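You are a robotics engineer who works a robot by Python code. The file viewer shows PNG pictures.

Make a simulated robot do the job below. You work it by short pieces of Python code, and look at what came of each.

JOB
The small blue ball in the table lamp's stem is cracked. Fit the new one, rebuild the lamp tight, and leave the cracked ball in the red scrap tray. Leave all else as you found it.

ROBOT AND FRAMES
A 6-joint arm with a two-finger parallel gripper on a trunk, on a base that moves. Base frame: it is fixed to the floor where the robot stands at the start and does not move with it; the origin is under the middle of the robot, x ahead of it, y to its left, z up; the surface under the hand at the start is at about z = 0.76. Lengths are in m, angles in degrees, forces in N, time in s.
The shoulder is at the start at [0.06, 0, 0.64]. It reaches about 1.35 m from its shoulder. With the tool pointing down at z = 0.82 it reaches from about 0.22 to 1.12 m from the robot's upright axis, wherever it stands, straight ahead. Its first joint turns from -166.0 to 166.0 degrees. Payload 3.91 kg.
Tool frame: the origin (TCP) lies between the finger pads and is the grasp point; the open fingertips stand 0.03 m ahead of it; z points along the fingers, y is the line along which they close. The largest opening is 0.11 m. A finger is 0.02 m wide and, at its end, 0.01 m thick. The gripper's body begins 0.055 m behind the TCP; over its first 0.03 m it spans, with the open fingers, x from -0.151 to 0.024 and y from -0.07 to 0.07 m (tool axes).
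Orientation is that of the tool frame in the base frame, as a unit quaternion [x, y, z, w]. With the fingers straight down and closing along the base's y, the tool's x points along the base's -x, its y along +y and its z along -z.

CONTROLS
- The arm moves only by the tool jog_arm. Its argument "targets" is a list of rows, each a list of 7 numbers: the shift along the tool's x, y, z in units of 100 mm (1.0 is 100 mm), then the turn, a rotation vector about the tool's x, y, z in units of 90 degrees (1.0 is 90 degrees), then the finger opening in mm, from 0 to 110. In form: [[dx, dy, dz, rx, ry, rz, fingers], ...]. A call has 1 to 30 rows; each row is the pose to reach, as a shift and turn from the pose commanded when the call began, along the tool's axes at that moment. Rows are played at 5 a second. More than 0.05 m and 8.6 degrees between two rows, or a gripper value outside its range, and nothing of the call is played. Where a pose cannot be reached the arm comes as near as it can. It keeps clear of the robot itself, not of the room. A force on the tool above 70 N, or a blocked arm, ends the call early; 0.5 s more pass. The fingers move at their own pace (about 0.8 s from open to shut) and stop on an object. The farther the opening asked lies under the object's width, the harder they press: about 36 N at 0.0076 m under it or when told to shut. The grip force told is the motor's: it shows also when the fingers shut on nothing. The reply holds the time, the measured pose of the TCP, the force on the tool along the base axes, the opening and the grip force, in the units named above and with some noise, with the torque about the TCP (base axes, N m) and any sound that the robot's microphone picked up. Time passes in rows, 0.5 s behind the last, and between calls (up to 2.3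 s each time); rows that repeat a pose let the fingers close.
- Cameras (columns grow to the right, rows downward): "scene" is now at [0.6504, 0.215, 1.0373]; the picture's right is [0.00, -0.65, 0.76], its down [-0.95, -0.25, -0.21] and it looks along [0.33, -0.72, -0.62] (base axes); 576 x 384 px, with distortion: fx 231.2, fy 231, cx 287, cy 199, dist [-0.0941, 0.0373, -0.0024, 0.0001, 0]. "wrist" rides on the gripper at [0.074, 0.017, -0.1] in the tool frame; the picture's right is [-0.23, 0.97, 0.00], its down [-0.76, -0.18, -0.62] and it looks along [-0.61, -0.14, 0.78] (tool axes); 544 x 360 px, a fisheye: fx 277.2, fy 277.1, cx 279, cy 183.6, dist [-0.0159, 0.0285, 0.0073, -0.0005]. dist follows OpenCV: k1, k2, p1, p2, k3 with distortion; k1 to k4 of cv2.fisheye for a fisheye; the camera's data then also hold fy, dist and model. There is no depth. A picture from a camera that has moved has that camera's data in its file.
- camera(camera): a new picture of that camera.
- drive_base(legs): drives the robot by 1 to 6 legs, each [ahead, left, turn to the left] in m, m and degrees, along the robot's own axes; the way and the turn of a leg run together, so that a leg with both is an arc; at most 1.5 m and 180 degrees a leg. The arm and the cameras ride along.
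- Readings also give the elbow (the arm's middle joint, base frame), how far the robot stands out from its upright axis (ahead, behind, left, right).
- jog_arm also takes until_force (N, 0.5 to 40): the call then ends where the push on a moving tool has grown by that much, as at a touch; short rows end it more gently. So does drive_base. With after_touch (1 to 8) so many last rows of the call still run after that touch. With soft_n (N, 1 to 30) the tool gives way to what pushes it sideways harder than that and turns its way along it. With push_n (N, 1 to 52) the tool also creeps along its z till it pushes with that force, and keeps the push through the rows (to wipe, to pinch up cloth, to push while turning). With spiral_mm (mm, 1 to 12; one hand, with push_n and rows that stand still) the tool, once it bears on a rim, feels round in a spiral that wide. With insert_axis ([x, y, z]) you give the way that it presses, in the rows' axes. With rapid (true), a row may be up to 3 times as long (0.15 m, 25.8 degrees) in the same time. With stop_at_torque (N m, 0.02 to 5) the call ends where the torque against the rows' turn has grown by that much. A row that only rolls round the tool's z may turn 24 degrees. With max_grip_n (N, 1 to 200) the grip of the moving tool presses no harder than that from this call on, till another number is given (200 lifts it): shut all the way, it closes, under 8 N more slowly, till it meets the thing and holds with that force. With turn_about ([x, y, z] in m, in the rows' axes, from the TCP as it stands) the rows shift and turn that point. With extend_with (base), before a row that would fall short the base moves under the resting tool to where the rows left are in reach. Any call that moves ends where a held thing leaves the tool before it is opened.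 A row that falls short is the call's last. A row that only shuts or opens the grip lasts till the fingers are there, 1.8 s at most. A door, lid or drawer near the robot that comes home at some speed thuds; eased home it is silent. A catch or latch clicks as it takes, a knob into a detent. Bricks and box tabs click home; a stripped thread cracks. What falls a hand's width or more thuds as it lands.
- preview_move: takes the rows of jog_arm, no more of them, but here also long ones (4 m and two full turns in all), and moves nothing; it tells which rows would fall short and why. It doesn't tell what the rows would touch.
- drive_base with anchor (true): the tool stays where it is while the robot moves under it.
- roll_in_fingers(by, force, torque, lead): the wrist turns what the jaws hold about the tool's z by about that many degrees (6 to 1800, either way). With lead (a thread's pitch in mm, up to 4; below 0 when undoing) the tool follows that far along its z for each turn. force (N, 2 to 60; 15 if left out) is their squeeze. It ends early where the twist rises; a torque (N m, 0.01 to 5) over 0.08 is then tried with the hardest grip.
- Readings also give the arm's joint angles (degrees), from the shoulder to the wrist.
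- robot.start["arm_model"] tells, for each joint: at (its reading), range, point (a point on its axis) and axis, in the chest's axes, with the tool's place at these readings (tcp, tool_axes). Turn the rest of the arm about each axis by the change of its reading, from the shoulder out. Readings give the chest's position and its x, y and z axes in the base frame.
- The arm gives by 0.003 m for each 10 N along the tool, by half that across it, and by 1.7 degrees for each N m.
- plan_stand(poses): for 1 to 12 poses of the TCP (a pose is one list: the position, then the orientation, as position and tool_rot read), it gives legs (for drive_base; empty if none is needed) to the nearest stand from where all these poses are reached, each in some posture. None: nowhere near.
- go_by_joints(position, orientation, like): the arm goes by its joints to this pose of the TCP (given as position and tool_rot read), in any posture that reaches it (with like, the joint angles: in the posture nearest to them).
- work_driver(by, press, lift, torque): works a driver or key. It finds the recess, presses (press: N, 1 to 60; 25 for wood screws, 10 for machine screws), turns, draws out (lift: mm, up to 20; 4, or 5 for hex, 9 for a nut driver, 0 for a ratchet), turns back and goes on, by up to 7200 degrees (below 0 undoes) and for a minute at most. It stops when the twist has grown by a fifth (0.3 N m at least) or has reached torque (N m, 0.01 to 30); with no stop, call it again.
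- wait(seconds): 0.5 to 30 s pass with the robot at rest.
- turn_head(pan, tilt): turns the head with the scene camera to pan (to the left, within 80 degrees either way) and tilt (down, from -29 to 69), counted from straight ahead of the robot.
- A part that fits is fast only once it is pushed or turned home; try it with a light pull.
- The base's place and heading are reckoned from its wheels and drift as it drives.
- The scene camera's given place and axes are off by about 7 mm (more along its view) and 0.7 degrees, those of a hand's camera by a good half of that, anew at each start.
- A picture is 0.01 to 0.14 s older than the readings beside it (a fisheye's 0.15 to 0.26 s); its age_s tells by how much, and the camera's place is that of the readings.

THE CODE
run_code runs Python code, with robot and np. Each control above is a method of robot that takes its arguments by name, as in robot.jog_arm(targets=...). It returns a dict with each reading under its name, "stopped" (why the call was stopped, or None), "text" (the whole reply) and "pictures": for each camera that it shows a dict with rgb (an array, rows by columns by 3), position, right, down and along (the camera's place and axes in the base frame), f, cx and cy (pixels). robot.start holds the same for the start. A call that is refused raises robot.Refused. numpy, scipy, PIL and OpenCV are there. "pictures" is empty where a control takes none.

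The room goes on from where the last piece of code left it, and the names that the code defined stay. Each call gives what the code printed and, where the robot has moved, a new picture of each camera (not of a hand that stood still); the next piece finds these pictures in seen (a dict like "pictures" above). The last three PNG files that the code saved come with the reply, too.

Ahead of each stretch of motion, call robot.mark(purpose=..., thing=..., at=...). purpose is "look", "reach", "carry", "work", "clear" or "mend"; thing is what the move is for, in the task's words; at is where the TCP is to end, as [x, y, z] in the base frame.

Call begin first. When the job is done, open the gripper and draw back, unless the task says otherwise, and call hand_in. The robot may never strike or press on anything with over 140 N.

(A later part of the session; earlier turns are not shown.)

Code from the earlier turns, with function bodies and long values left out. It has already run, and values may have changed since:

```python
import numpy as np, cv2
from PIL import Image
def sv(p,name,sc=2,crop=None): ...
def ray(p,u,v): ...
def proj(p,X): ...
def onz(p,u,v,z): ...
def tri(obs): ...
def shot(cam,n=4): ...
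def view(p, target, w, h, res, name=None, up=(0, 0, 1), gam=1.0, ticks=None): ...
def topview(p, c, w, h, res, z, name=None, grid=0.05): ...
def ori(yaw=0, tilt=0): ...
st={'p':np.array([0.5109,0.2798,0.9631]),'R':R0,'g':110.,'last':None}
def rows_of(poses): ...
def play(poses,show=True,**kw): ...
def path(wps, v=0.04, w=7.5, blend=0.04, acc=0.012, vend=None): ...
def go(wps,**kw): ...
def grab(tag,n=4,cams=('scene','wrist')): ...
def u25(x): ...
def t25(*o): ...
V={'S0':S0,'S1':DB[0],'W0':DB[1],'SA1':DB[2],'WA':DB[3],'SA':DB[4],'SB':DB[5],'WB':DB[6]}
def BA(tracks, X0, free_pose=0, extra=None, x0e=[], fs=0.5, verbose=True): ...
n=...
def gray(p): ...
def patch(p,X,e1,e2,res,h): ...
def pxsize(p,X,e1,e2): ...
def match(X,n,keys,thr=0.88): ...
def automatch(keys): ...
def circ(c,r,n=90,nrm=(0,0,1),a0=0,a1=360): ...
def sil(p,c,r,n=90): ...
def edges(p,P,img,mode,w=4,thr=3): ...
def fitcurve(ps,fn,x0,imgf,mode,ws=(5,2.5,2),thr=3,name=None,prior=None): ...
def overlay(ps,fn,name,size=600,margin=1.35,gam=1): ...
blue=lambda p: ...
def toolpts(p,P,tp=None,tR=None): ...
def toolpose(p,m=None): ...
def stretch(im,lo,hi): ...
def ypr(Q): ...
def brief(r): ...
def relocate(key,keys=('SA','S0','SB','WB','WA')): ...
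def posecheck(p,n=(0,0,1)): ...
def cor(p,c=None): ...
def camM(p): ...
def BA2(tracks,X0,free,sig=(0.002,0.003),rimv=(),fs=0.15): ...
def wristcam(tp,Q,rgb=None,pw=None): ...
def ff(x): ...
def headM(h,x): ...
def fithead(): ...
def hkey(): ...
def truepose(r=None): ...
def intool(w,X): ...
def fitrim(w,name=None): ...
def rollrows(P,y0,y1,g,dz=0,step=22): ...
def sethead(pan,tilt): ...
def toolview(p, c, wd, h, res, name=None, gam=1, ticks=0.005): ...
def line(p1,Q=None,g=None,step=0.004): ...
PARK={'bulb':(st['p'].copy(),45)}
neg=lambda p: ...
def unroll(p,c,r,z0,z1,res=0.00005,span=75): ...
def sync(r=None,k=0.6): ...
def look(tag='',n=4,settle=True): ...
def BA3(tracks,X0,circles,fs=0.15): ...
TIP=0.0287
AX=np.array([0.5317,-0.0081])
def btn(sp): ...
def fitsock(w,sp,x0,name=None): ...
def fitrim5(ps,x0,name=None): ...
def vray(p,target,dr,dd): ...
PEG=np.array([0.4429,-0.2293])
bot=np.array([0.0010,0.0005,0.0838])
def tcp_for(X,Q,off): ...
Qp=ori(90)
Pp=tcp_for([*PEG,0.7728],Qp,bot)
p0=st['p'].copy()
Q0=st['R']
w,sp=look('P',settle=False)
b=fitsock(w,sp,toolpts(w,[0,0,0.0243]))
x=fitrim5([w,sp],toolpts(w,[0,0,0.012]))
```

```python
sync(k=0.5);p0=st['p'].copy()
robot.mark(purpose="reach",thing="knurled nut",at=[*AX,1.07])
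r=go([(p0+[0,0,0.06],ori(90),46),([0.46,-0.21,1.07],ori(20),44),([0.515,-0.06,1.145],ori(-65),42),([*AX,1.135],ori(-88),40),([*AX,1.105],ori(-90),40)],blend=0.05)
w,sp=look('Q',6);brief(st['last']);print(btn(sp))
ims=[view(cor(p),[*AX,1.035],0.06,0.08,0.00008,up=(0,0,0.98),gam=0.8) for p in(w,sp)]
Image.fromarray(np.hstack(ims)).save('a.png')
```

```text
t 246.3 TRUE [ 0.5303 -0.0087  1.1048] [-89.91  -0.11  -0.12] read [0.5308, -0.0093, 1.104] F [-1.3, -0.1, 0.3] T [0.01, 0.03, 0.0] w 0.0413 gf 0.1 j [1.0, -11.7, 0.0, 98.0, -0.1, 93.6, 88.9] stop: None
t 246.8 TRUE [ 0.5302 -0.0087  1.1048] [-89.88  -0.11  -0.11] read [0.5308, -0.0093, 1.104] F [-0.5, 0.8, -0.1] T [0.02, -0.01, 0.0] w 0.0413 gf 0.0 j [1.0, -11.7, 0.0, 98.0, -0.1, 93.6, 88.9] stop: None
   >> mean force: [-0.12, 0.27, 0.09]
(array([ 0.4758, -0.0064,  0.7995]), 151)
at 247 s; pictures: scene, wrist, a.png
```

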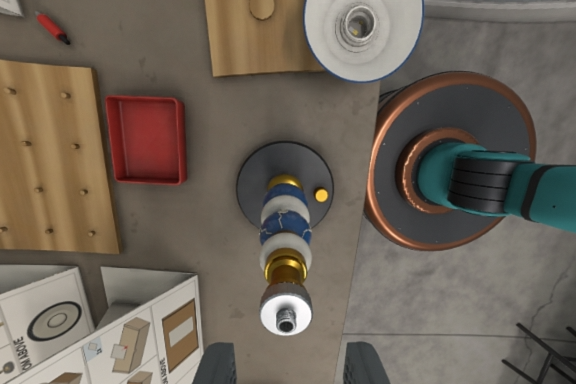

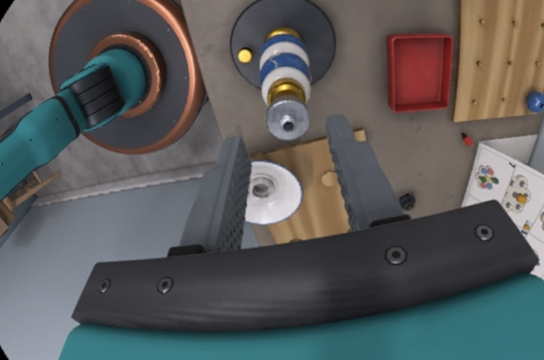

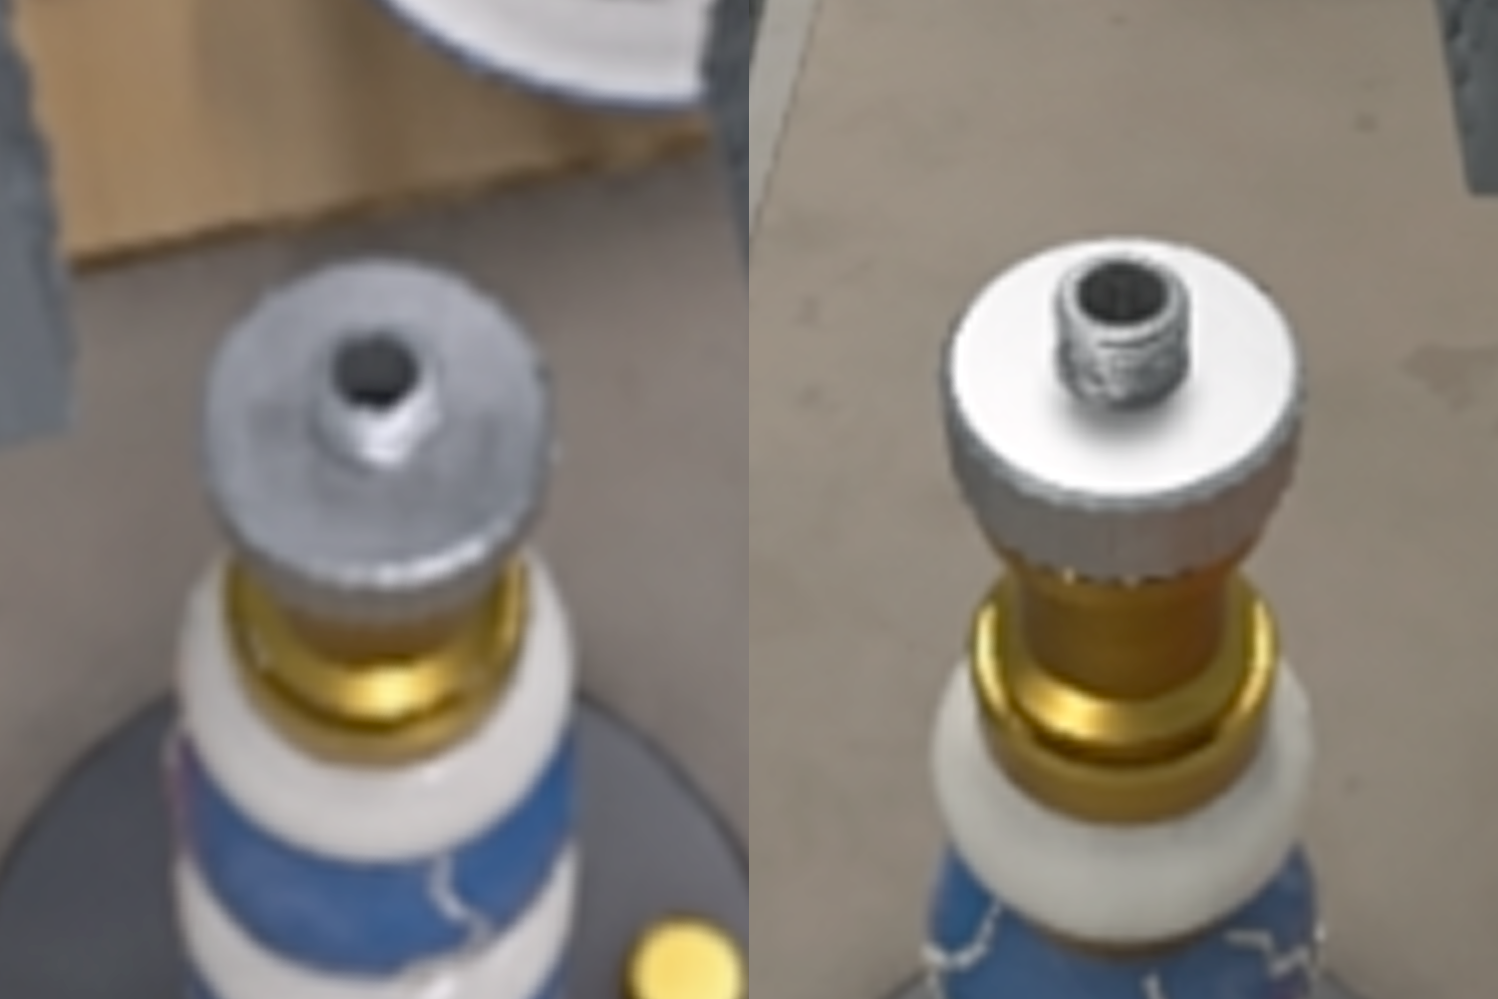

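```python
rod=fitcurve([w,sp],lambda c,x:circ(x[:3],x[3],40),[*AX,1.0585,0.0035],gray,'up',ws=(3,2,1.5),thr=5,name='a.png')
nut=fitcurve([w,sp],lambda c,x:circ(x[:3],x[3]),[*AX,1.051,0.0125],gray,'down',ws=(3,2,1.5),thr=5,name='b.png')
Image.fromarray(np.hstack([unroll(sp,rod,r_,1.0,1.062,res=0.00007) for r_ in(0.005,0.0132,0.0115)])).save('c.png')
```

```text
fit [ 0.5316 -0.008   1.0584  0.0031] [('Q', 'w', 40, 0.1), ('Q', 's', 40, 0.06)]
fit [ 0.5316 -0.008   1.0516  0.0124] [('Q', 'w', 77, 0.11), ('Q', 's', 90, 0.07)]
at 247 s; pictures: a.png, b.png, c.png
```

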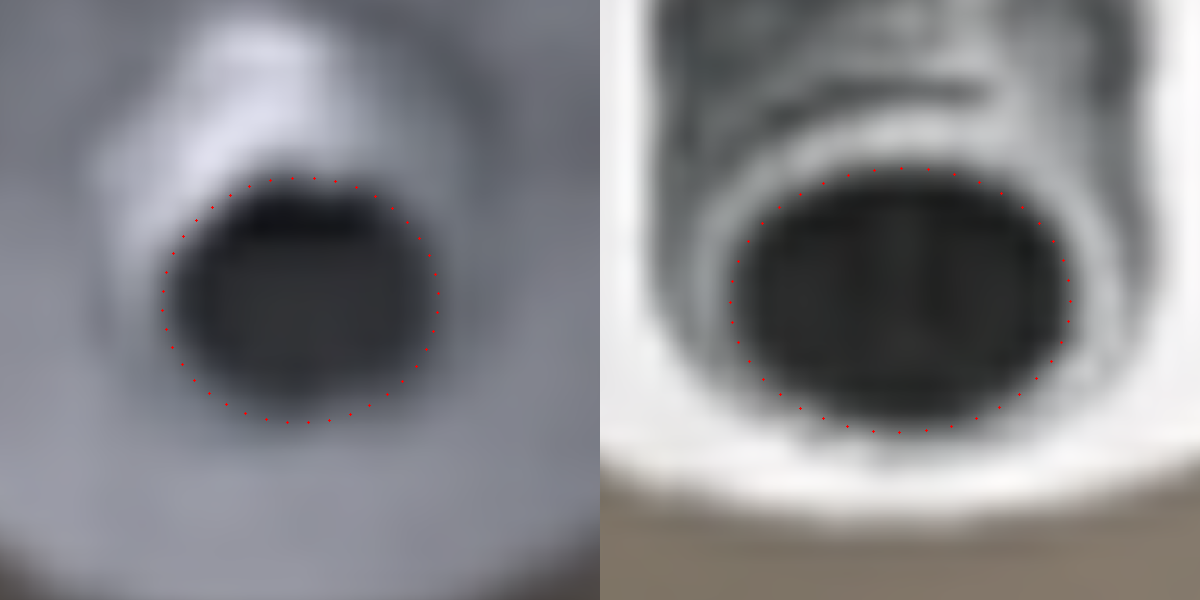

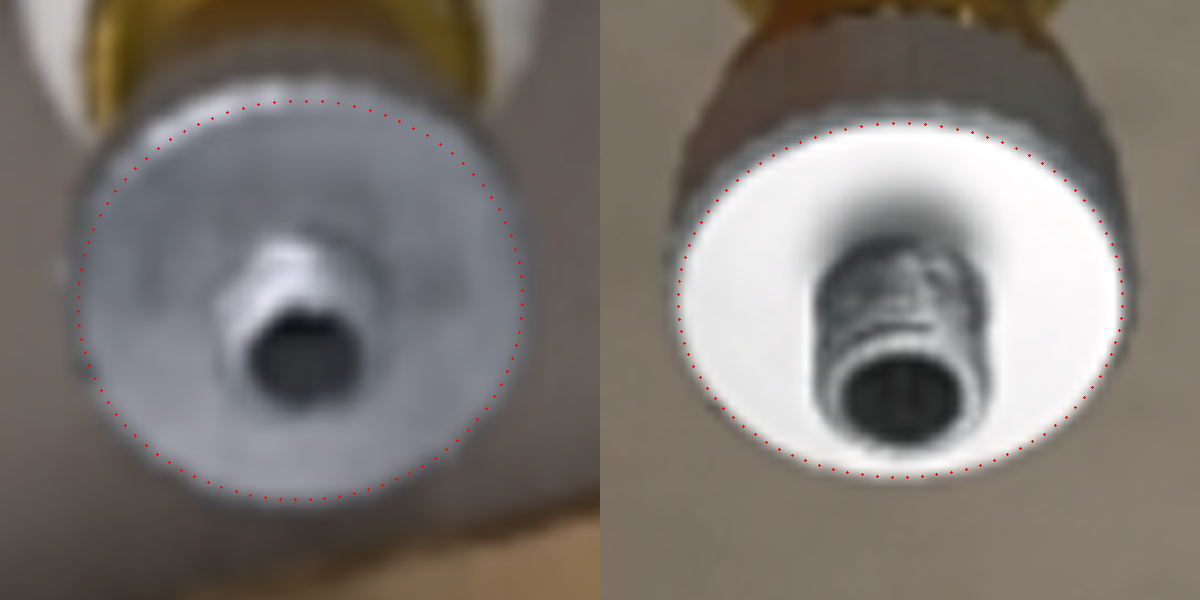

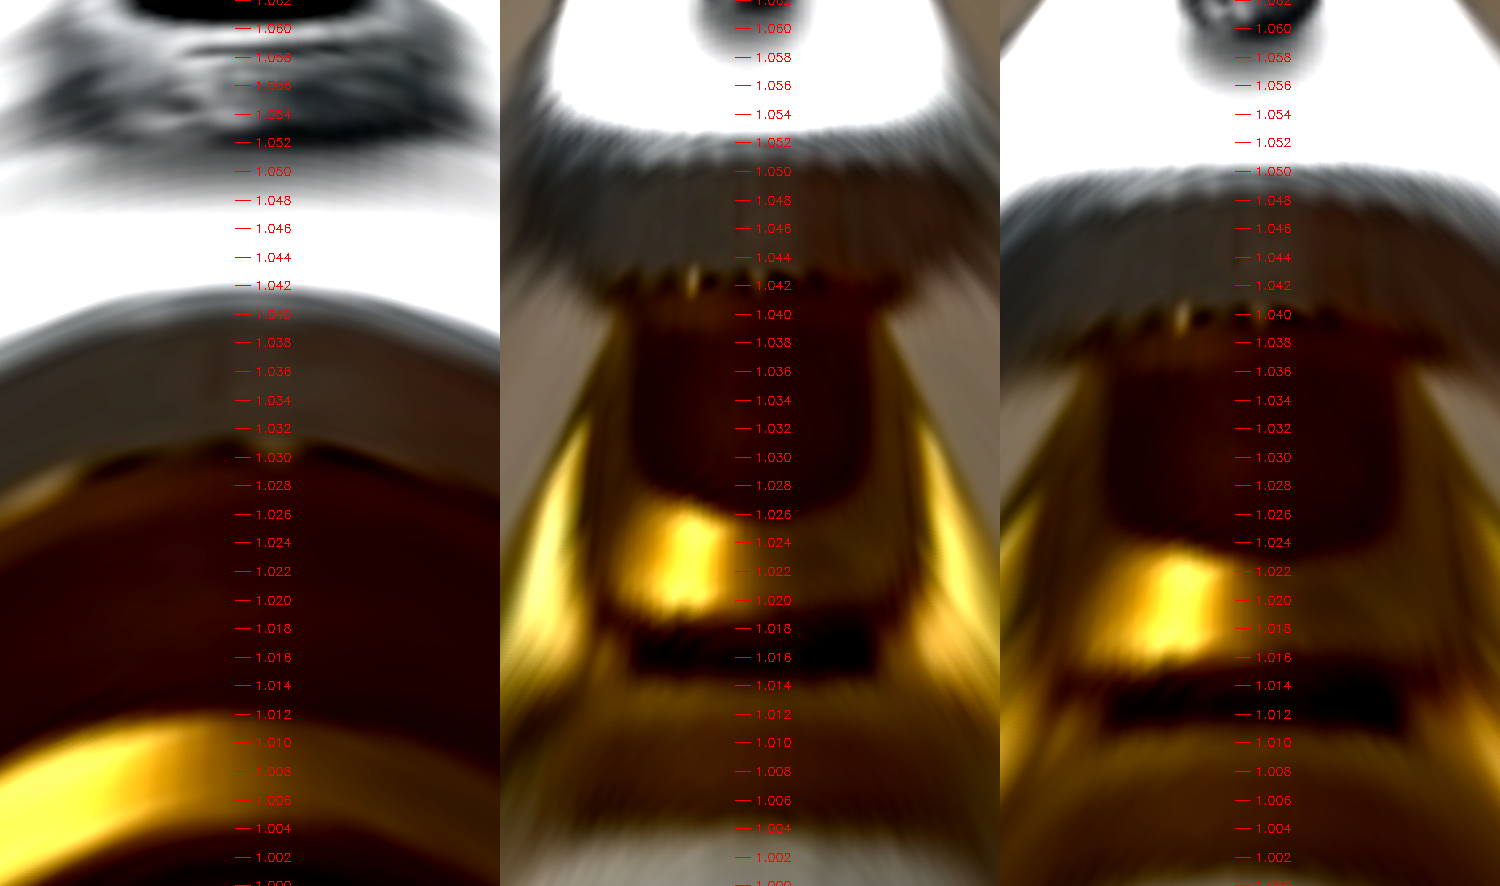

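```python
AX=np.array([0.5316,-0.0080]);sync(k=0.5)
P=np.array([*AX,1.0432+TIP])
r=go([([*AX,1.088],ori(-90),38),(P,ori(-90),34)],v=0.012,acc=0.006)
sync(k=0.5)
robot.mark(purpose="work",thing="knurled nut",at=list(P))
r=play([(P,ori(-90),30)]+[(P,ori(-90),0)]*4,max_grip_n=200)
r=play([(P,ori(a),0) for a in(-89,-88,-87,-87,-87)],stop_at_torque=0.7)
w,sp=look('R',settle=False);print(btn(sp))
def fitnut(w,sp,x0,name=None): return fitcurve([w,sp],lambda c,x:circ(x[:3],0.0124),x0,gray,'down',ws=(4,2,1.5),thr=5,name=name)
def fitrod(w,sp,x0,name=None): return fitcurve([w,sp],lambda c,x:circ(x[:3],0.0031,40),x0,gray,'up',ws=(3,2,1.5),thr=5,name=name)
n_=fitnut(w,sp,[*AX,1.0516],'a.png');print(intool(w,n_))
```

```text
t 248.8 TRUE [ 0.5322 -0.0077  1.0717] [-89.86  -0.09  -0.06] read [0.5322, -0.0069, 1.0709] F [-0.4, -0.4, -0.5] T [0.0, -0.02, 0.0] w 0.0345 gf 0.0 j [0.9, -11.9, 0.0, 101.7, -0.1, 90.1, 89.0] stop: None
t 250.1 TRUE [ 0.5316 -0.0077  1.0717] [-89.85  -0.1   -0.05] read [0.5323, -0.0072, 1.0714] F [0.9, -1.0, -0.5] T [-0.02, -0.05, -0.01] w 0.0246 gf 35.3 j [0.9, -12.0, 0.0, 101.7, -0.1, 90.1, 89.0] stop: None
   >> mean force: [0.97, -0.11, 0.39]
t 251.2 TRUE [ 0.5316 -0.0075  1.0718] [-87.79  -0.26  -0.07] read [0.5323, -0.0069, 1.0714] F [-1.0, -2.2, -0.6] T [-0.03, 0.01, -0.23] w 0.0246 gf 36.1 j [0.7, -11.9, 0.0, 101.7, -0.3, 90.1, 87.1] stop: None
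   >> mean force: [0.0, -2.38, 0.47]
(array([ 0.4758, -0.0064,  0.7995]), 152)
fit [ 0.5316 -0.0079  1.0517] [('R', 'w', 52, 0.17), ('R', 's', 45, 0.03)]
[-0.0004 -0.      0.0201]
at 251 s; pictures: scene, wrist, a.png
```

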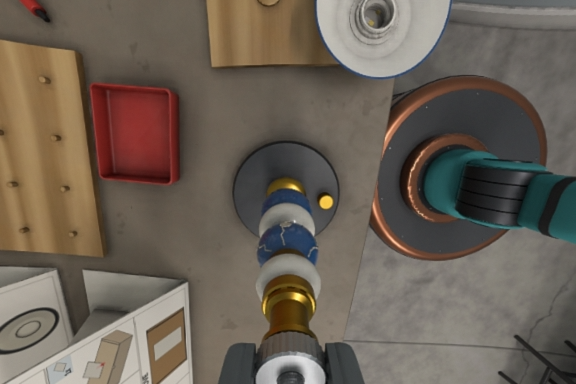

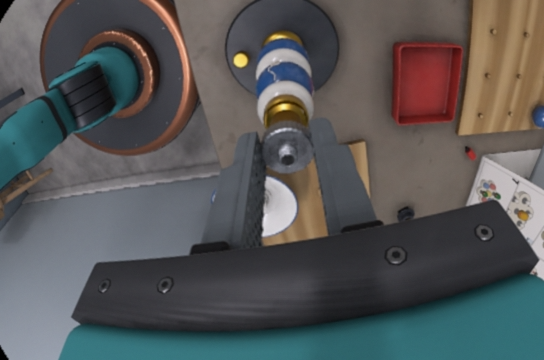

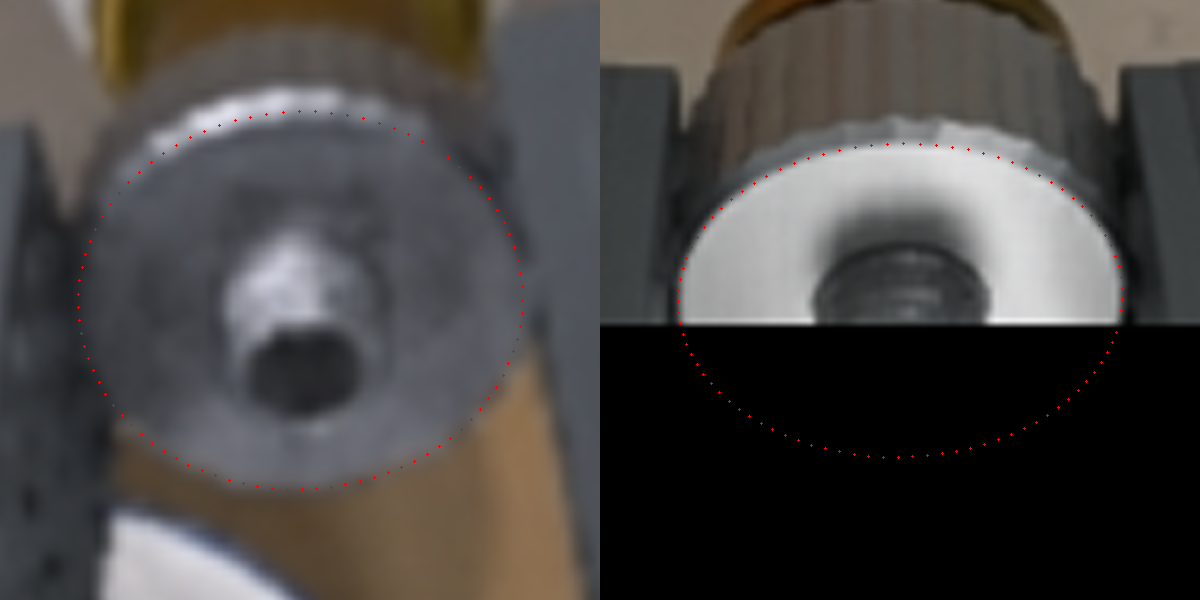

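```python
r=play([(P,ori(a),0) for a in(-85,-83,-81,-81)],stop_at_torque=0.5)
w,sp=look('R2',n=2,settle=False);print(btn(sp))
if abs(btn(sp)[0][1]+0.0064)<0.003 and not r['stopped']:
    r=play([(P,ori(a),0) for a in(-76,-70,-64,-60,-60)],stop_at_torque=0.5)
    w,sp=look('R3',n=2,settle=False);print(btn(sp))
Image.fromarray(np.hstack([toolview(V[k],[-0.013,0,0.026],0.04,0.03,0.00008,gam=0.7) for k in('SR','SR2','SR3')])).save('a.png')
```

```text
t 252.2 TRUE [ 0.5315 -0.0069  1.0718] [-81.61  -0.09  -0.08] read [0.5329, -0.0071, 1.0726] F [4.3, 0.6, -0.5] T [0.01, -0.06, -0.24] w 0.025 gf 36.4 j [0.8, -12.0, 0.0, 101.7, -0.1, 90.1, 80.9] stop: None
(array([ 0.4758, -0.0064,  0.7995]), 151)
t 253.5 TRUE [ 0.531  -0.0075  1.0718] [-60.05   0.03   0.09] read [0.5315, -0.0064, 1.0699] F [-2.9, 0.9, 0.4] T [0.1, -0.06, -0.02] w 0.025 gf 36.1 j [0.9, -12.0, 0.0, 101.8, 0.1, 90.0, 59.2] stop: None
(array([ 0.4759, -0.0068,  0.7995]), 142)
at 254 s; pictures: scene, wrist, a.png
```

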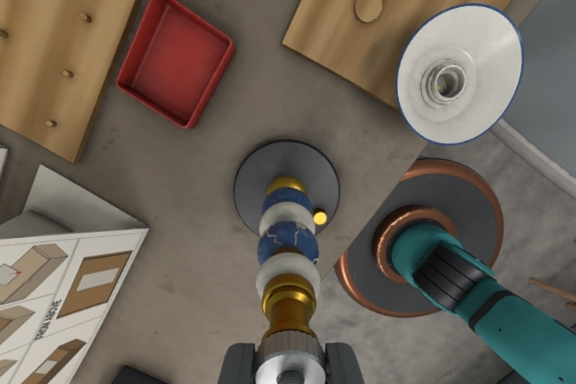

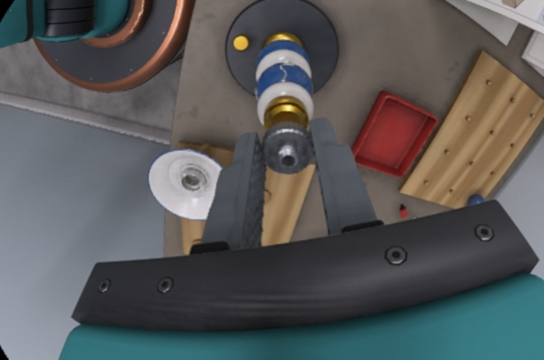

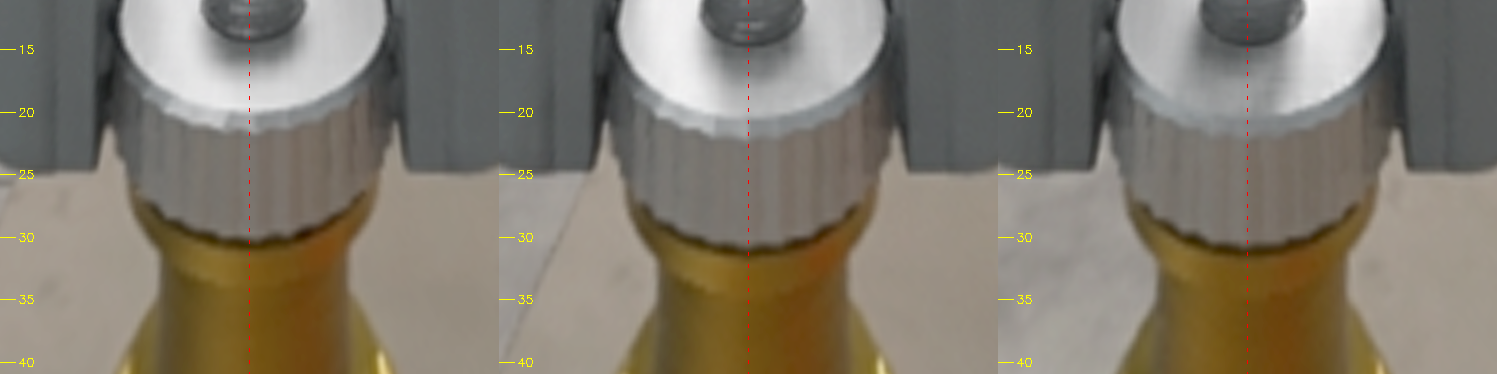

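```python
import io,contextlib
def quiet(f,*a,**k):
    with contextlib.redirect_stdout(io.StringIO()): return f(*a,**k)
def rollrows(P,y0,y1,g,dz=0,step=23.5):
    n=int(np.ceil(abs(y1-y0)/step))+1
    f=np.r_[0.5,np.ones(max(n-2,0)),0.5];f=np.cumsum(f)/f.sum()
    return [(np.array(P)+[0,0,dz*a],ori(y0+(y1-y0)*a),g) for a in f]
def fromreply(r):
    tp,Q=truepose(r);w=wristcam(tp,Q,r['pictures']['wrist']['rgb']);w.update(tp=tp,tR=Q,tag='r')
    sp=dict(r['pictures']['scene']);sp.update(cam='scene',tag='r',tp=tp,tR=Q);return w,sp
def nutstat(r,zg):
    w,sp=fromreply(r)
    n_=quiet(fitnut,w,sp,[*AX,zg]);b=btn(sp)
    print('t',r['t'],'TCP',w['tp'],'ypr',ypr(w['tR']).round(1),'nut',n_,'in tool',(intool(w,n_)*1000).round(1),'F',r['force'],'T',r['wrist_torque'],'w',r['gripper_width'],'btn',None if b is None else b[0][:2],r['stopped'])
    return n_,w
robot.mark(purpose="work",thing="knurled nut",at=[*AX,1.087])
sync(k=0.5);turned=30
zc=1.0719
r=play(rollrows([*AX,zc],-60,148,0,dz=208/360*0.001),show=False,max_grip_n=12);turned+=208
n_,w=nutstat(r,1.0516+turned/360e3)
def cycle(zc,y0,y1,lead,gopen=33,xy=None,**kw):
    xy=AX if xy is None else xy
    P=np.array([*xy,zc]);dz=lead*abs(y1-y0)/360
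    ps=[(st['p'],st['R'],gopen)]+rollrows(P,y1,y0,gopen)+[(P,ori(y0),0)]+rollrows(P,y0,y1,0,dz=dz)
    return play(ps,show=False,**kw),len(ps)
zc=st['p'][2]
r,n=cycle(zc,-148,148,0.001);turned+=296;print(n)
n_,w=nutstat(r,1.0516+turned/360e3)
```

```text
Traceback (most recent call last):
  File "code55", line 21, in <module>
    n_,w=nutstat(r,1.0516+turned/360e3)
         ~~~~~~~^^^^^^^^^^^^^^^^^^^^^^^
  File "code55", line 13, in nutstat
    w,sp=fromreply(r)
         ~~~~~~~~~^^^
  File "code55", line 10, in fromreply
    tp,Q=truepose(r);w=wristcam(tp,Q,r['pictures']['wrist']['rgb']);w.update(tp=tp,tR=Q,tag='r')
                                     ~~~~~~~~~~~~~^^^^^^^^^
KeyError: 'wrist'
at 256 s; pictures: scene, wrist
```

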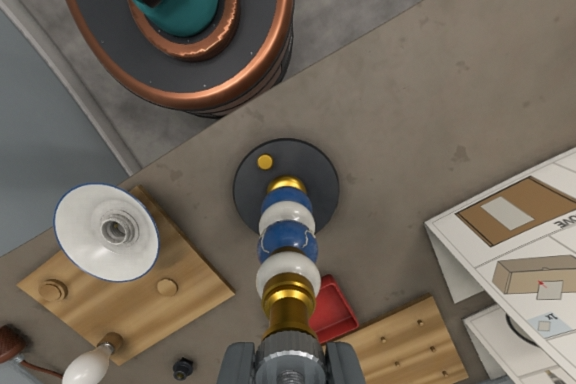

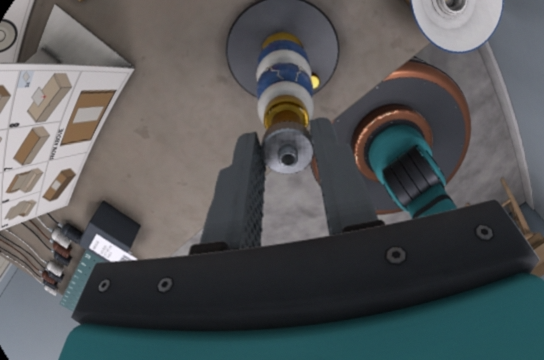

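```python
def nutstat(r,zg):
    w,sp=look('n',n=1,settle=False)
    n_=quiet(fitnut,w,sp,[*toolpts(w,[0,0,0.02])[:2],zg]);b=btn(sp)
    print('t',r['t'],'TCP',w['tp'],'ypr',ypr(w['tR']).round(1),'nut',n_,'in tool',(intool(w,n_)*1000).round(1),'F',r['force'],'T',r['wrist_torque'],'w',r['gripper_width'],'btn',None if b is None else b[0][:2],r['stopped'])
    return n_,w
n_,w=nutstat(r,1.0516+turned/360e3)
def cycle(zc,y0,y1,lead,gopen=33,xy=None,**kw):
    xy=AX if xy is None else xy
    P=np.array([*xy,zc]);dz=lead*abs(y1-y0)/360
    ps=[(st['p'],st['R'],gopen)]+rollrows(P,y1,y0,gopen)+[(P,ori(y0),0)]+rollrows(P,y0,y1,0,dz=dz)
    return play(ps,show=False,**kw),len(ps)
zc=st['p'][2]
r,n=cycle(zc,-148,148,0.001);turned+=296;print(n)
n_,w=nutstat(r,1.0516+turned/360e3)
```

```text
t 256.1 TCP [ 0.5333 -0.008   1.0726] ypr [147.7   0.4   0.1] nut [ 0.533  -0.0078  1.0521] in tool [-0.5  0.  20.5] F [2.0, -7.1, -0.6] T [-0.08, -0.12, -0.01] w 0.0253 btn [ 0.4758 -0.0063] None
30
t 265.2 TCP [ 0.5324 -0.0078  1.0743] ypr [148.1  -0.1  -0.1] nut [ 0.5332 -0.0082  1.0528] in tool [ 0.9  0.1 21.5] F [-0.9, -2.6, 0.3] T [-0.11, -0.01, -0.08] w 0.0255 btn [ 0.4757 -0.0062] None
at 265 s; pictures: scene, wrist
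```

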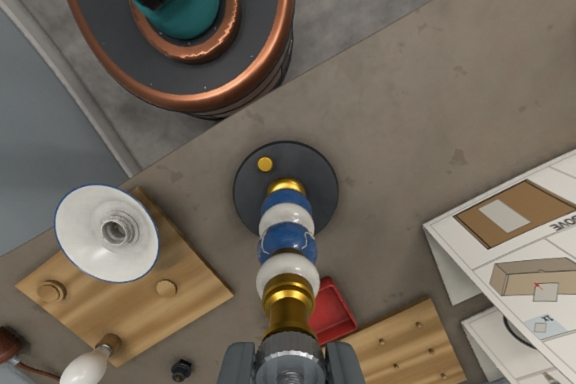

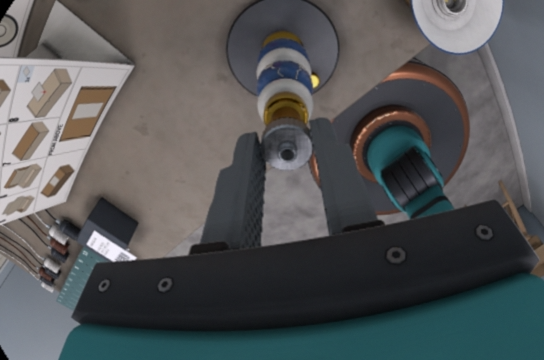

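```python
cxy=AX+np.array([0.0003,-0.0003])
for i in range(6):
    e=intool(w,n_)
    zc=st['p'][2]-np.clip(e[2]-0.0205,-0.001,0.001)*0.7
    r,n=cycle(zc,-148,148,0.001,xy=cxy);turned+=296
    n_,w=nutstat(r,n_[2]+0.0008);print('   read',r['position'],'cmd',st['p'],'turned',turned)
    if r['stopped'] or abs(intool(w,n_)[2]-0.0205)>0.003 or np.hypot(*r['force'][:2])>12: break
```

```text
t 273.0 TCP [ 0.5332 -0.0082  1.0743] ypr [148.    0.2  -0. ] nut [ 0.5326 -0.0077  1.0525] in tool [-0.8 -0.1 21.7] F [1.0, -3.4, -2.4] T [-0.03, -0.1, -0.02] w 0.0255 btn [ 0.4757 -0.0064] None
   read [0.5332, -0.0095, 1.0743] cmd [ 0.5319 -0.0083  1.0734] turned 830
t 281.9 TCP [ 0.5323 -0.0077  1.0743] ypr [148.2   0.   -0. ] nut [ 0.5333 -0.0082  1.0527] in tool [ 1.1 -0.1 21.6] F [-1.6, -2.3, -0.1] T [0.01, -0.04, -0.06] w 0.0257 btn [ 0.4758 -0.0064] None
   read [0.5334, -0.0081, 1.0735] cmd [ 0.5319 -0.0083  1.0735] turned 1126
t 289.8 TCP [ 0.532  -0.0076  1.0742] ypr [148.1   0.2  -0.1] nut [ 0.5327 -0.0078  1.0542] in tool [ 0.6 -0.1 20. ] F [-2.2, -2.9, -0.9] T [-0.01, 0.03, -0.05] w 0.0258 btn [ 0.4756 -0.0063] None
   read [0.5331, -0.008, 1.0733] cmd [ 0.5319 -0.0083  1.0737] turned 1422
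t 298.0 TCP [ 0.5329 -0.0076  1.0753] ypr [148.3   0.3   0.1] nut [ 0.5328 -0.0075  1.0542] in tool [-0.3 -0.  21.1] F [-0.4, -3.6, 0.3] T [-0.02, 0.07, 0.01] w 0.0258 btn [ 0.4757 -0.0063] None
   read [0.5325, -0.0088, 1.0749] cmd [ 0.5319 -0.0083  1.0748] turned 1718
t 305.8 TCP [ 0.533  -0.0077  1.0761] ypr [148.1   0.2   0.1] nut [ 0.5325 -0.0074  1.0549] in tool [-0.7 -0.  21.1] F [0.4, -3.2, -0.4] T [-0.09, -0.03, -0.01] w 0.0256 btn [ 0.4756 -0.0065] None
   read [0.5334, -0.0082, 1.0754] cmd [ 0.5319 -0.0083  1.0753] turned 2014
t 313.6 TCP [ 0.5331 -0.0077  1.0762] ypr [148.1   0.4   0. ] nut [ 0.5332 -0.0078  1.0558] in tool [ 0.1  0.  20.4] F [1.9, -4.0, 0.2] T [-0.08, -0.05, 0.02] w 0.0256 btn [ 0.4758 -0.0063] None
   read [0.5333, -0.0082, 1.0755] cmd [ 0.5319 -0.0083  1.0756] turned 2310
at 314 s; pictures: scene, wrist
```

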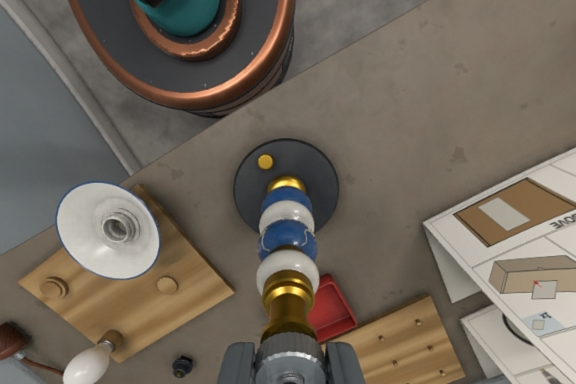

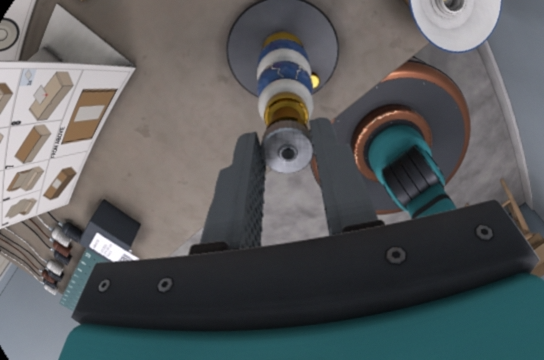

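```python
cxy=AX+np.array([0.0002,-0.0006])
for i in range(7):
    e=intool(w,n_)
    zc=st['p'][2]-np.clip(e[2]-0.0205,-0.001,0.001)*0.7
    r,n=cycle(zc,-148,148,0.001,xy=cxy,max_grip_n=20);turned+=296
    n_,w=nutstat(r,n_[2]+0.0008);print('   read',r['position'],'cmd',st['p'],'turned',turned)
    if r['stopped'] or abs(intool(w,n_)[2]-0.0205)>0.003 or np.hypot(*r['force'][:2])>12 or n_[2]>1.062: break
w,sp=look('S',settle=False)
Image.fromarray(np.hstack([view(cor(p),[*AX,1.052],0.045,0.05,0.00007,up=(0,0,0.98),gam=0.8) for p in(w,sp)])).save('a.png')
```

```text
t 322.1 TCP [ 0.5327 -0.0073  1.077 ] ypr [148.  -0.  -0.] nut [ 0.533  -0.0075  1.0555] in tool [ 0.4 -0.  21.5] F [-1.5, -0.8, -0.5] T [-0.05, 0.07, -0.04] w 0.0256 btn [ 0.4759 -0.0063] None
   read [0.5333, -0.0087, 1.0773] cmd [ 0.5318 -0.0086  1.0765] turned 2606
t 329.7 TCP [ 0.5326 -0.0081  1.077 ] ypr [148.    0.2  -0.3] nut [ 0.5329 -0.0081  1.0556] in tool [ 0.2 -0.  21.4] F [1.6, -1.0, -0.5] T [0.0, -0.05, 0.05] w 0.0254 btn [ 0.4759 -0.0063] None
   read [0.5328, -0.0085, 1.0757] cmd [ 0.5318 -0.0086  1.0767] turned 2902
t 337.6 TCP [ 0.5331 -0.0077  1.077 ] ypr [148.    0.3  -0.1] nut [ 0.5335 -0.0079  1.0554] in tool [ 0.3  0.  21.6] F [0.0, -1.6, -0.1] T [-0.06, 0.03, 0.01] w 0.0253 btn [ 0.4758 -0.0062] None
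   read [0.5332, -0.0081, 1.0756] cmd [ 0.5318 -0.0086  1.0768] turned 3198
t 345.0 TCP [ 0.5326 -0.0073  1.0775] ypr [147.9  -0.   -0.1] nut [ 0.5328 -0.0074  1.0551] in tool [ 0.2 -0.  22.4] F [-1.5, -2.6, 0.2] T [-0.06, 0.03, -0.01] w 0.0254 btn [ 0.4757 -0.0062] None
   read [0.5324, -0.0079, 1.0763] cmd [ 0.5318 -0.0086  1.077 ] turned 3494
t 352.4 TCP [ 0.5326 -0.0078  1.0776] ypr [147.8   0.2  -0.2] nut [ 0.5324 -0.0075  1.0551] in tool [-0.5 -0.1 22.5] F [0.7, -0.1, -0.1] T [-0.04, -0.03, 0.03] w 0.0254 btn [ 0.4758 -0.0062] None
   read [0.5325, -0.0084, 1.0764] cmd [ 0.5318 -0.0086  1.0771] turned 3790
t 360.2 TCP [ 0.5331 -0.0081  1.0784] ypr [148.    0.2   0.1] nut [ 0.5322 -0.0075  1.0555] in tool [-1.2 -0.1 22.9] F [5.3, -3.0, 0.3] T [-0.04, -0.14, 0.03] w 0.0258 btn [ 0.4757 -0.0064] None
   read [0.533, -0.0089, 1.0784] cmd [ 0.5318 -0.0086  1.0772] turned 4086
t 368.2 TCP [ 0.5327 -0.0074  1.0776] ypr [147.9   0.2   0.1] nut [ 0.5334 -0.0078  1.0556] in tool [ 0.7  0.  22. ] F [-1.1, -1.5, -0.5] T [-0.05, 0.01, 0.0] w 0.0253 btn [ 0.4757 -0.0062] None
   read [0.5325, -0.0085, 1.0776] cmd [ 0.5318 -0.0086  1.0773] turned 4382
at 368 s; pictures: scene, wrist, a.png
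```

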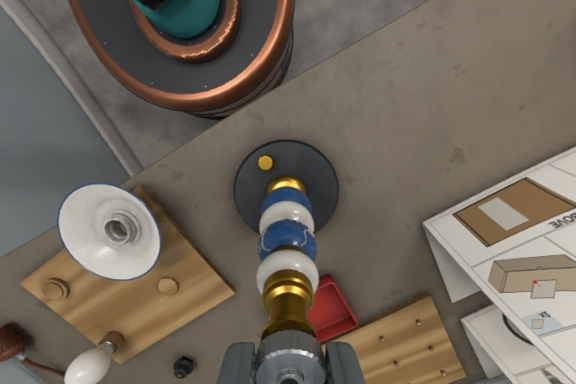

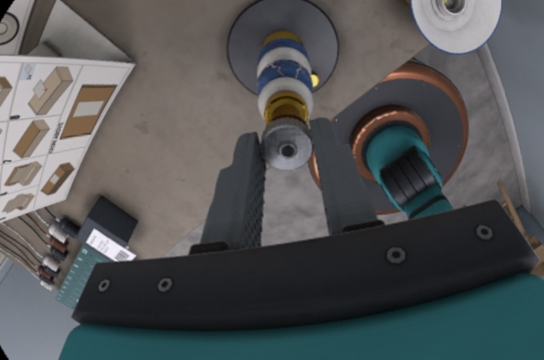

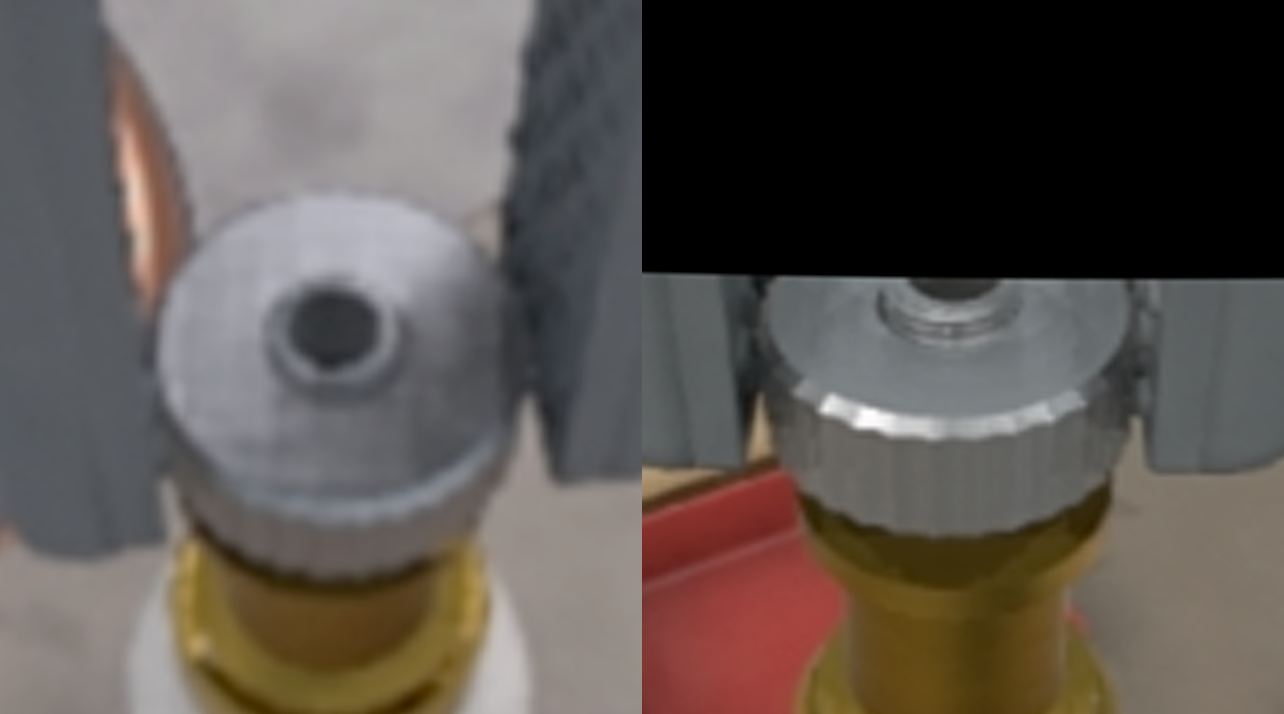

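```python
sync(k=0.5);p0=st['p'].copy();Q0=st['R']
SP={'nut':np.array([0.53,0.29]),'neck':np.array([0.49,0.23]),'spacer2':np.array([0.57,0.23]),'white':np.array([0.49,0.17]),'spacer1':np.array([0.57,0.17])}
robot.mark(purpose="carry",thing="knurled nut",at=[*SP['nut'],0.793])
r=play([(p0+[0,0,dz],Q0,0) for dz in(0.002,0.005,0.009,0.013,0.018,0.023)],until_force=6)
w,sp=look('T');brief(st['last'])
n_=fitnut(w,sp,toolpts(w,[0,0,0.022]));print(intool(w,n_))
Image.fromarray(np.hstack([view(cor(p),[*AX,1.055],0.055,0.07,0.00008,up=(0,0,0.98),gam=0.8) for p in(w,sp)])).save('a.png')
```

```text
t 369.9 TRUE [ 0.5327 -0.0072  1.1008] [147.75   0.22  -0.06] read [0.5328, -0.0083, 1.1017] F [0.6, 0.0, -0.9] T [0.02, 0.03, -0.01] w 0.0253 gf 17.5 j [0.9, -11.6, 0.0, 98.4, -0.1, 92.9, -148.6] stop: None
t 370.4 TRUE [ 0.5326 -0.0073  1.101 ] [147.74   0.22  -0.05] read [0.5328, -0.0084, 1.1018] F [-0.1, 0.0, -0.1] T [0.0, -0.01, 0.01] w 0.0253 gf 18.0 j [0.9, -11.6, 0.0, 98.4, -0.1, 92.9, -148.6] stop: None
   >> mean force: [-0.05, -0.13, -0.66]
fit [ 0.5333 -0.0077  1.0789] [('T', 'w', 69, 0.18), ('T', 's', 26, 0.08)]
[ 0.0008 -0.      0.0221]
at 370 s; pictures: scene, wrist, a.png
```

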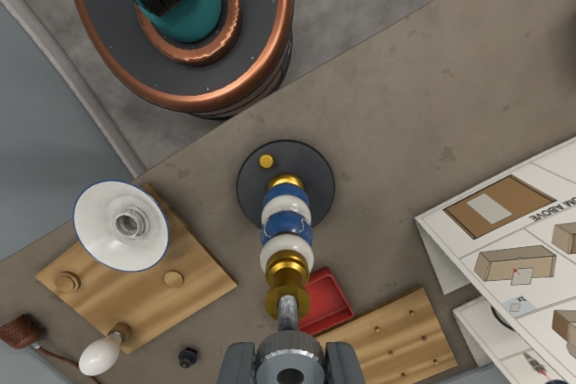

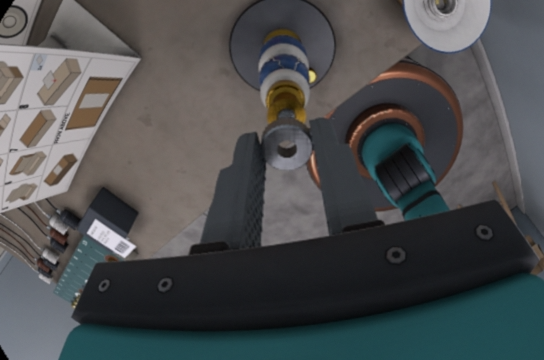

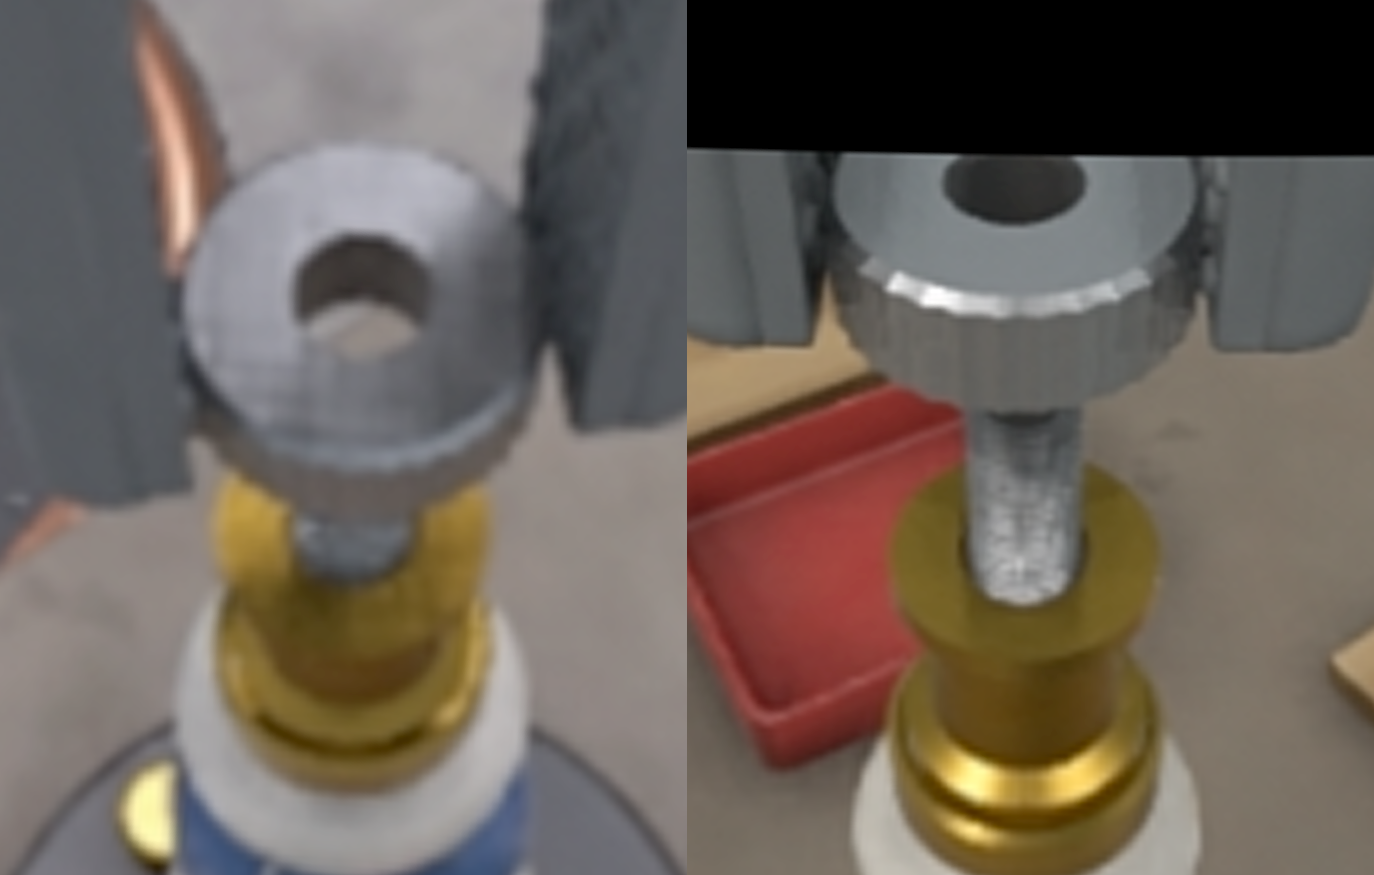

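```python
TZ=0.7605
def setdown(xy,zbot,Q,via,above=0.008,force=2.0):
    # zbot: tool-z of the part's underside
    P=np.array([*xy,TZ+zbot])
    r=go(via+[(P+[0,0,0.09],Q,None),(P+[0,0,above],Q,None)],blend=0.05,show=False)
    sync(k=0.5);p0=st['p'].copy();print('above',p0,ypr(st['R']))
    r=play([(np.array([p0[0],p0[1],z]),Q,st['g']) for z in np.arange(p0[2]-0.002,P[2]-0.006,-0.0015)],until_force=force)
    return r
sync(k=0.5);st['g']=0.
r=setdown(SP['nut'],0.0321,ori(90),[([0.532,0.02,1.115],ori(143),0),([0.53,0.17,1.08],ori(115),0)])
```

```text
above [0.5297 0.29   0.8016] [90.0233 -0.0484  0.0702]
t 376.6 TRUE [0.5304 0.2899 0.793 ] [90.06 -0.1   0.1 ] read [0.5298, 0.2899, 0.7935] F [0.7, 1.3, 0.7] T [-0.02, 0.0, -0.01] w 0.0253 gf 18.1 j [-31.6, 0.5, 0.0, 119.3, 0.2, 60.0, -58.5] stop: stopped in row 7: the force on the tool changed by as much as was asked; the commanded pose now lies on the row's line, as far along as the tool got
   >> stopped in row 7: the force on the tool changed by as much as was asked; the commanded pose now lies on the row's line, as far along as the tool got
at 377 s; pictures: scene, wrist
```

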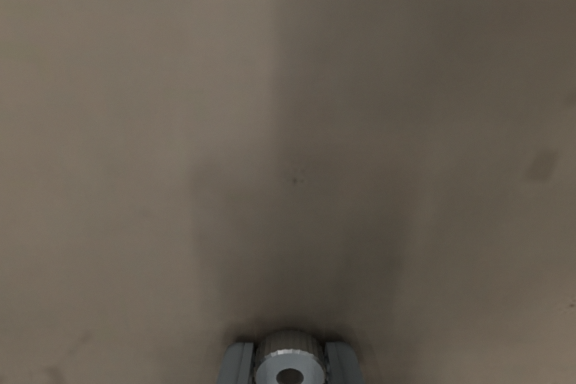

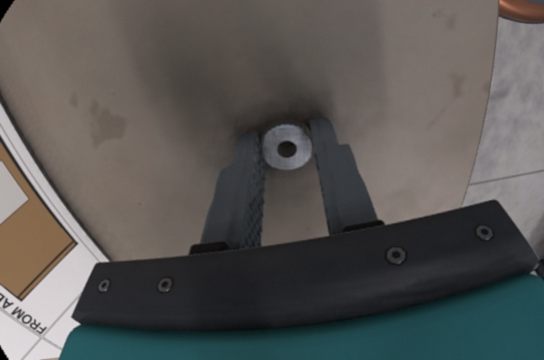

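```python
def release(name,gopen,up=0.05):
    sync(k=0.5);p0=st['p'].copy();Q0=st['R'];PARK[name]=(p0.copy(),ypr(Q0))
    robot.mark(purpose="clear",thing=NAME[name],at=list(p0+[0,0,up]))
    play([(p0,Q0,gopen),(p0,Q0,gopen)],show=False);return p0
NAME={'nut':'knurled nut','neck':'brass neck','spacer2':'upper brass spacer','white':'small white bead','spacer1':'lower brass spacer'}
p0=release('nut',36)
robot.mark(purpose="reach",thing="brass neck",at=[*AX,1.044])
r=go([(p0+[0,0,0.07],ori(90),36),([0.53,0.16,1.07],ori(90),36),([0.531,0.04,1.125],ori(90),36),([*AX,1.12],ori(90),36),([*AX,1.095],ori(90),36)],blend=0.05,show=False)
w,sp=look('U',6);brief(st['last'])
rod=fitrod(w,sp,[*AX,1.0584]);print(intool(w,rod))
yel=lambda p:(p['rgb'][...,0].astype(np.float32)+p['rgb'][...,1])/2-p['rgb'][...,2]
nk=fitcurve([w,sp],lambda c,x:circ(x[:3],x[3]),[*rod[:2],1.0416,0.0115],gray,'any',ws=(2.5,2,1.5),thr=4,name='b.png')
Image.fromarray(np.hstack([unroll(sp,rod,r_,0.96,1.046,res=0.0001) for r_ in(0.0115,0.0137,0.019)])).save('a.png')
```

```text
t 382.4 TRUE [ 0.5304 -0.0056  1.0967] [90.11  0.15 -0.32] read [0.5301, -0.0064, 1.0961] F [-0.9, 0.1, 0.5] T [0.0, 0.03, -0.04] w 0.036 gf 0.1 j [0.7, -12.0, 0.0, 99.2, -0.1, 92.5, -90.8] stop: None
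   >> mean force: [0.09, 0.21, -0.09]
fit [ 0.5328 -0.0088  1.058 ] [('U', 'w', 40, 0.09), ('U', 's', 40, 0.1)]
[ 0.003  -0.0022  0.0387]
fit [ 0.5327 -0.0088  1.0399  0.012 ] [('U', 'w', 75, 0.12), ('U', 's', 76, 0.13)]
at 382 s; pictures: scene, wrist, b.png, a.png
```

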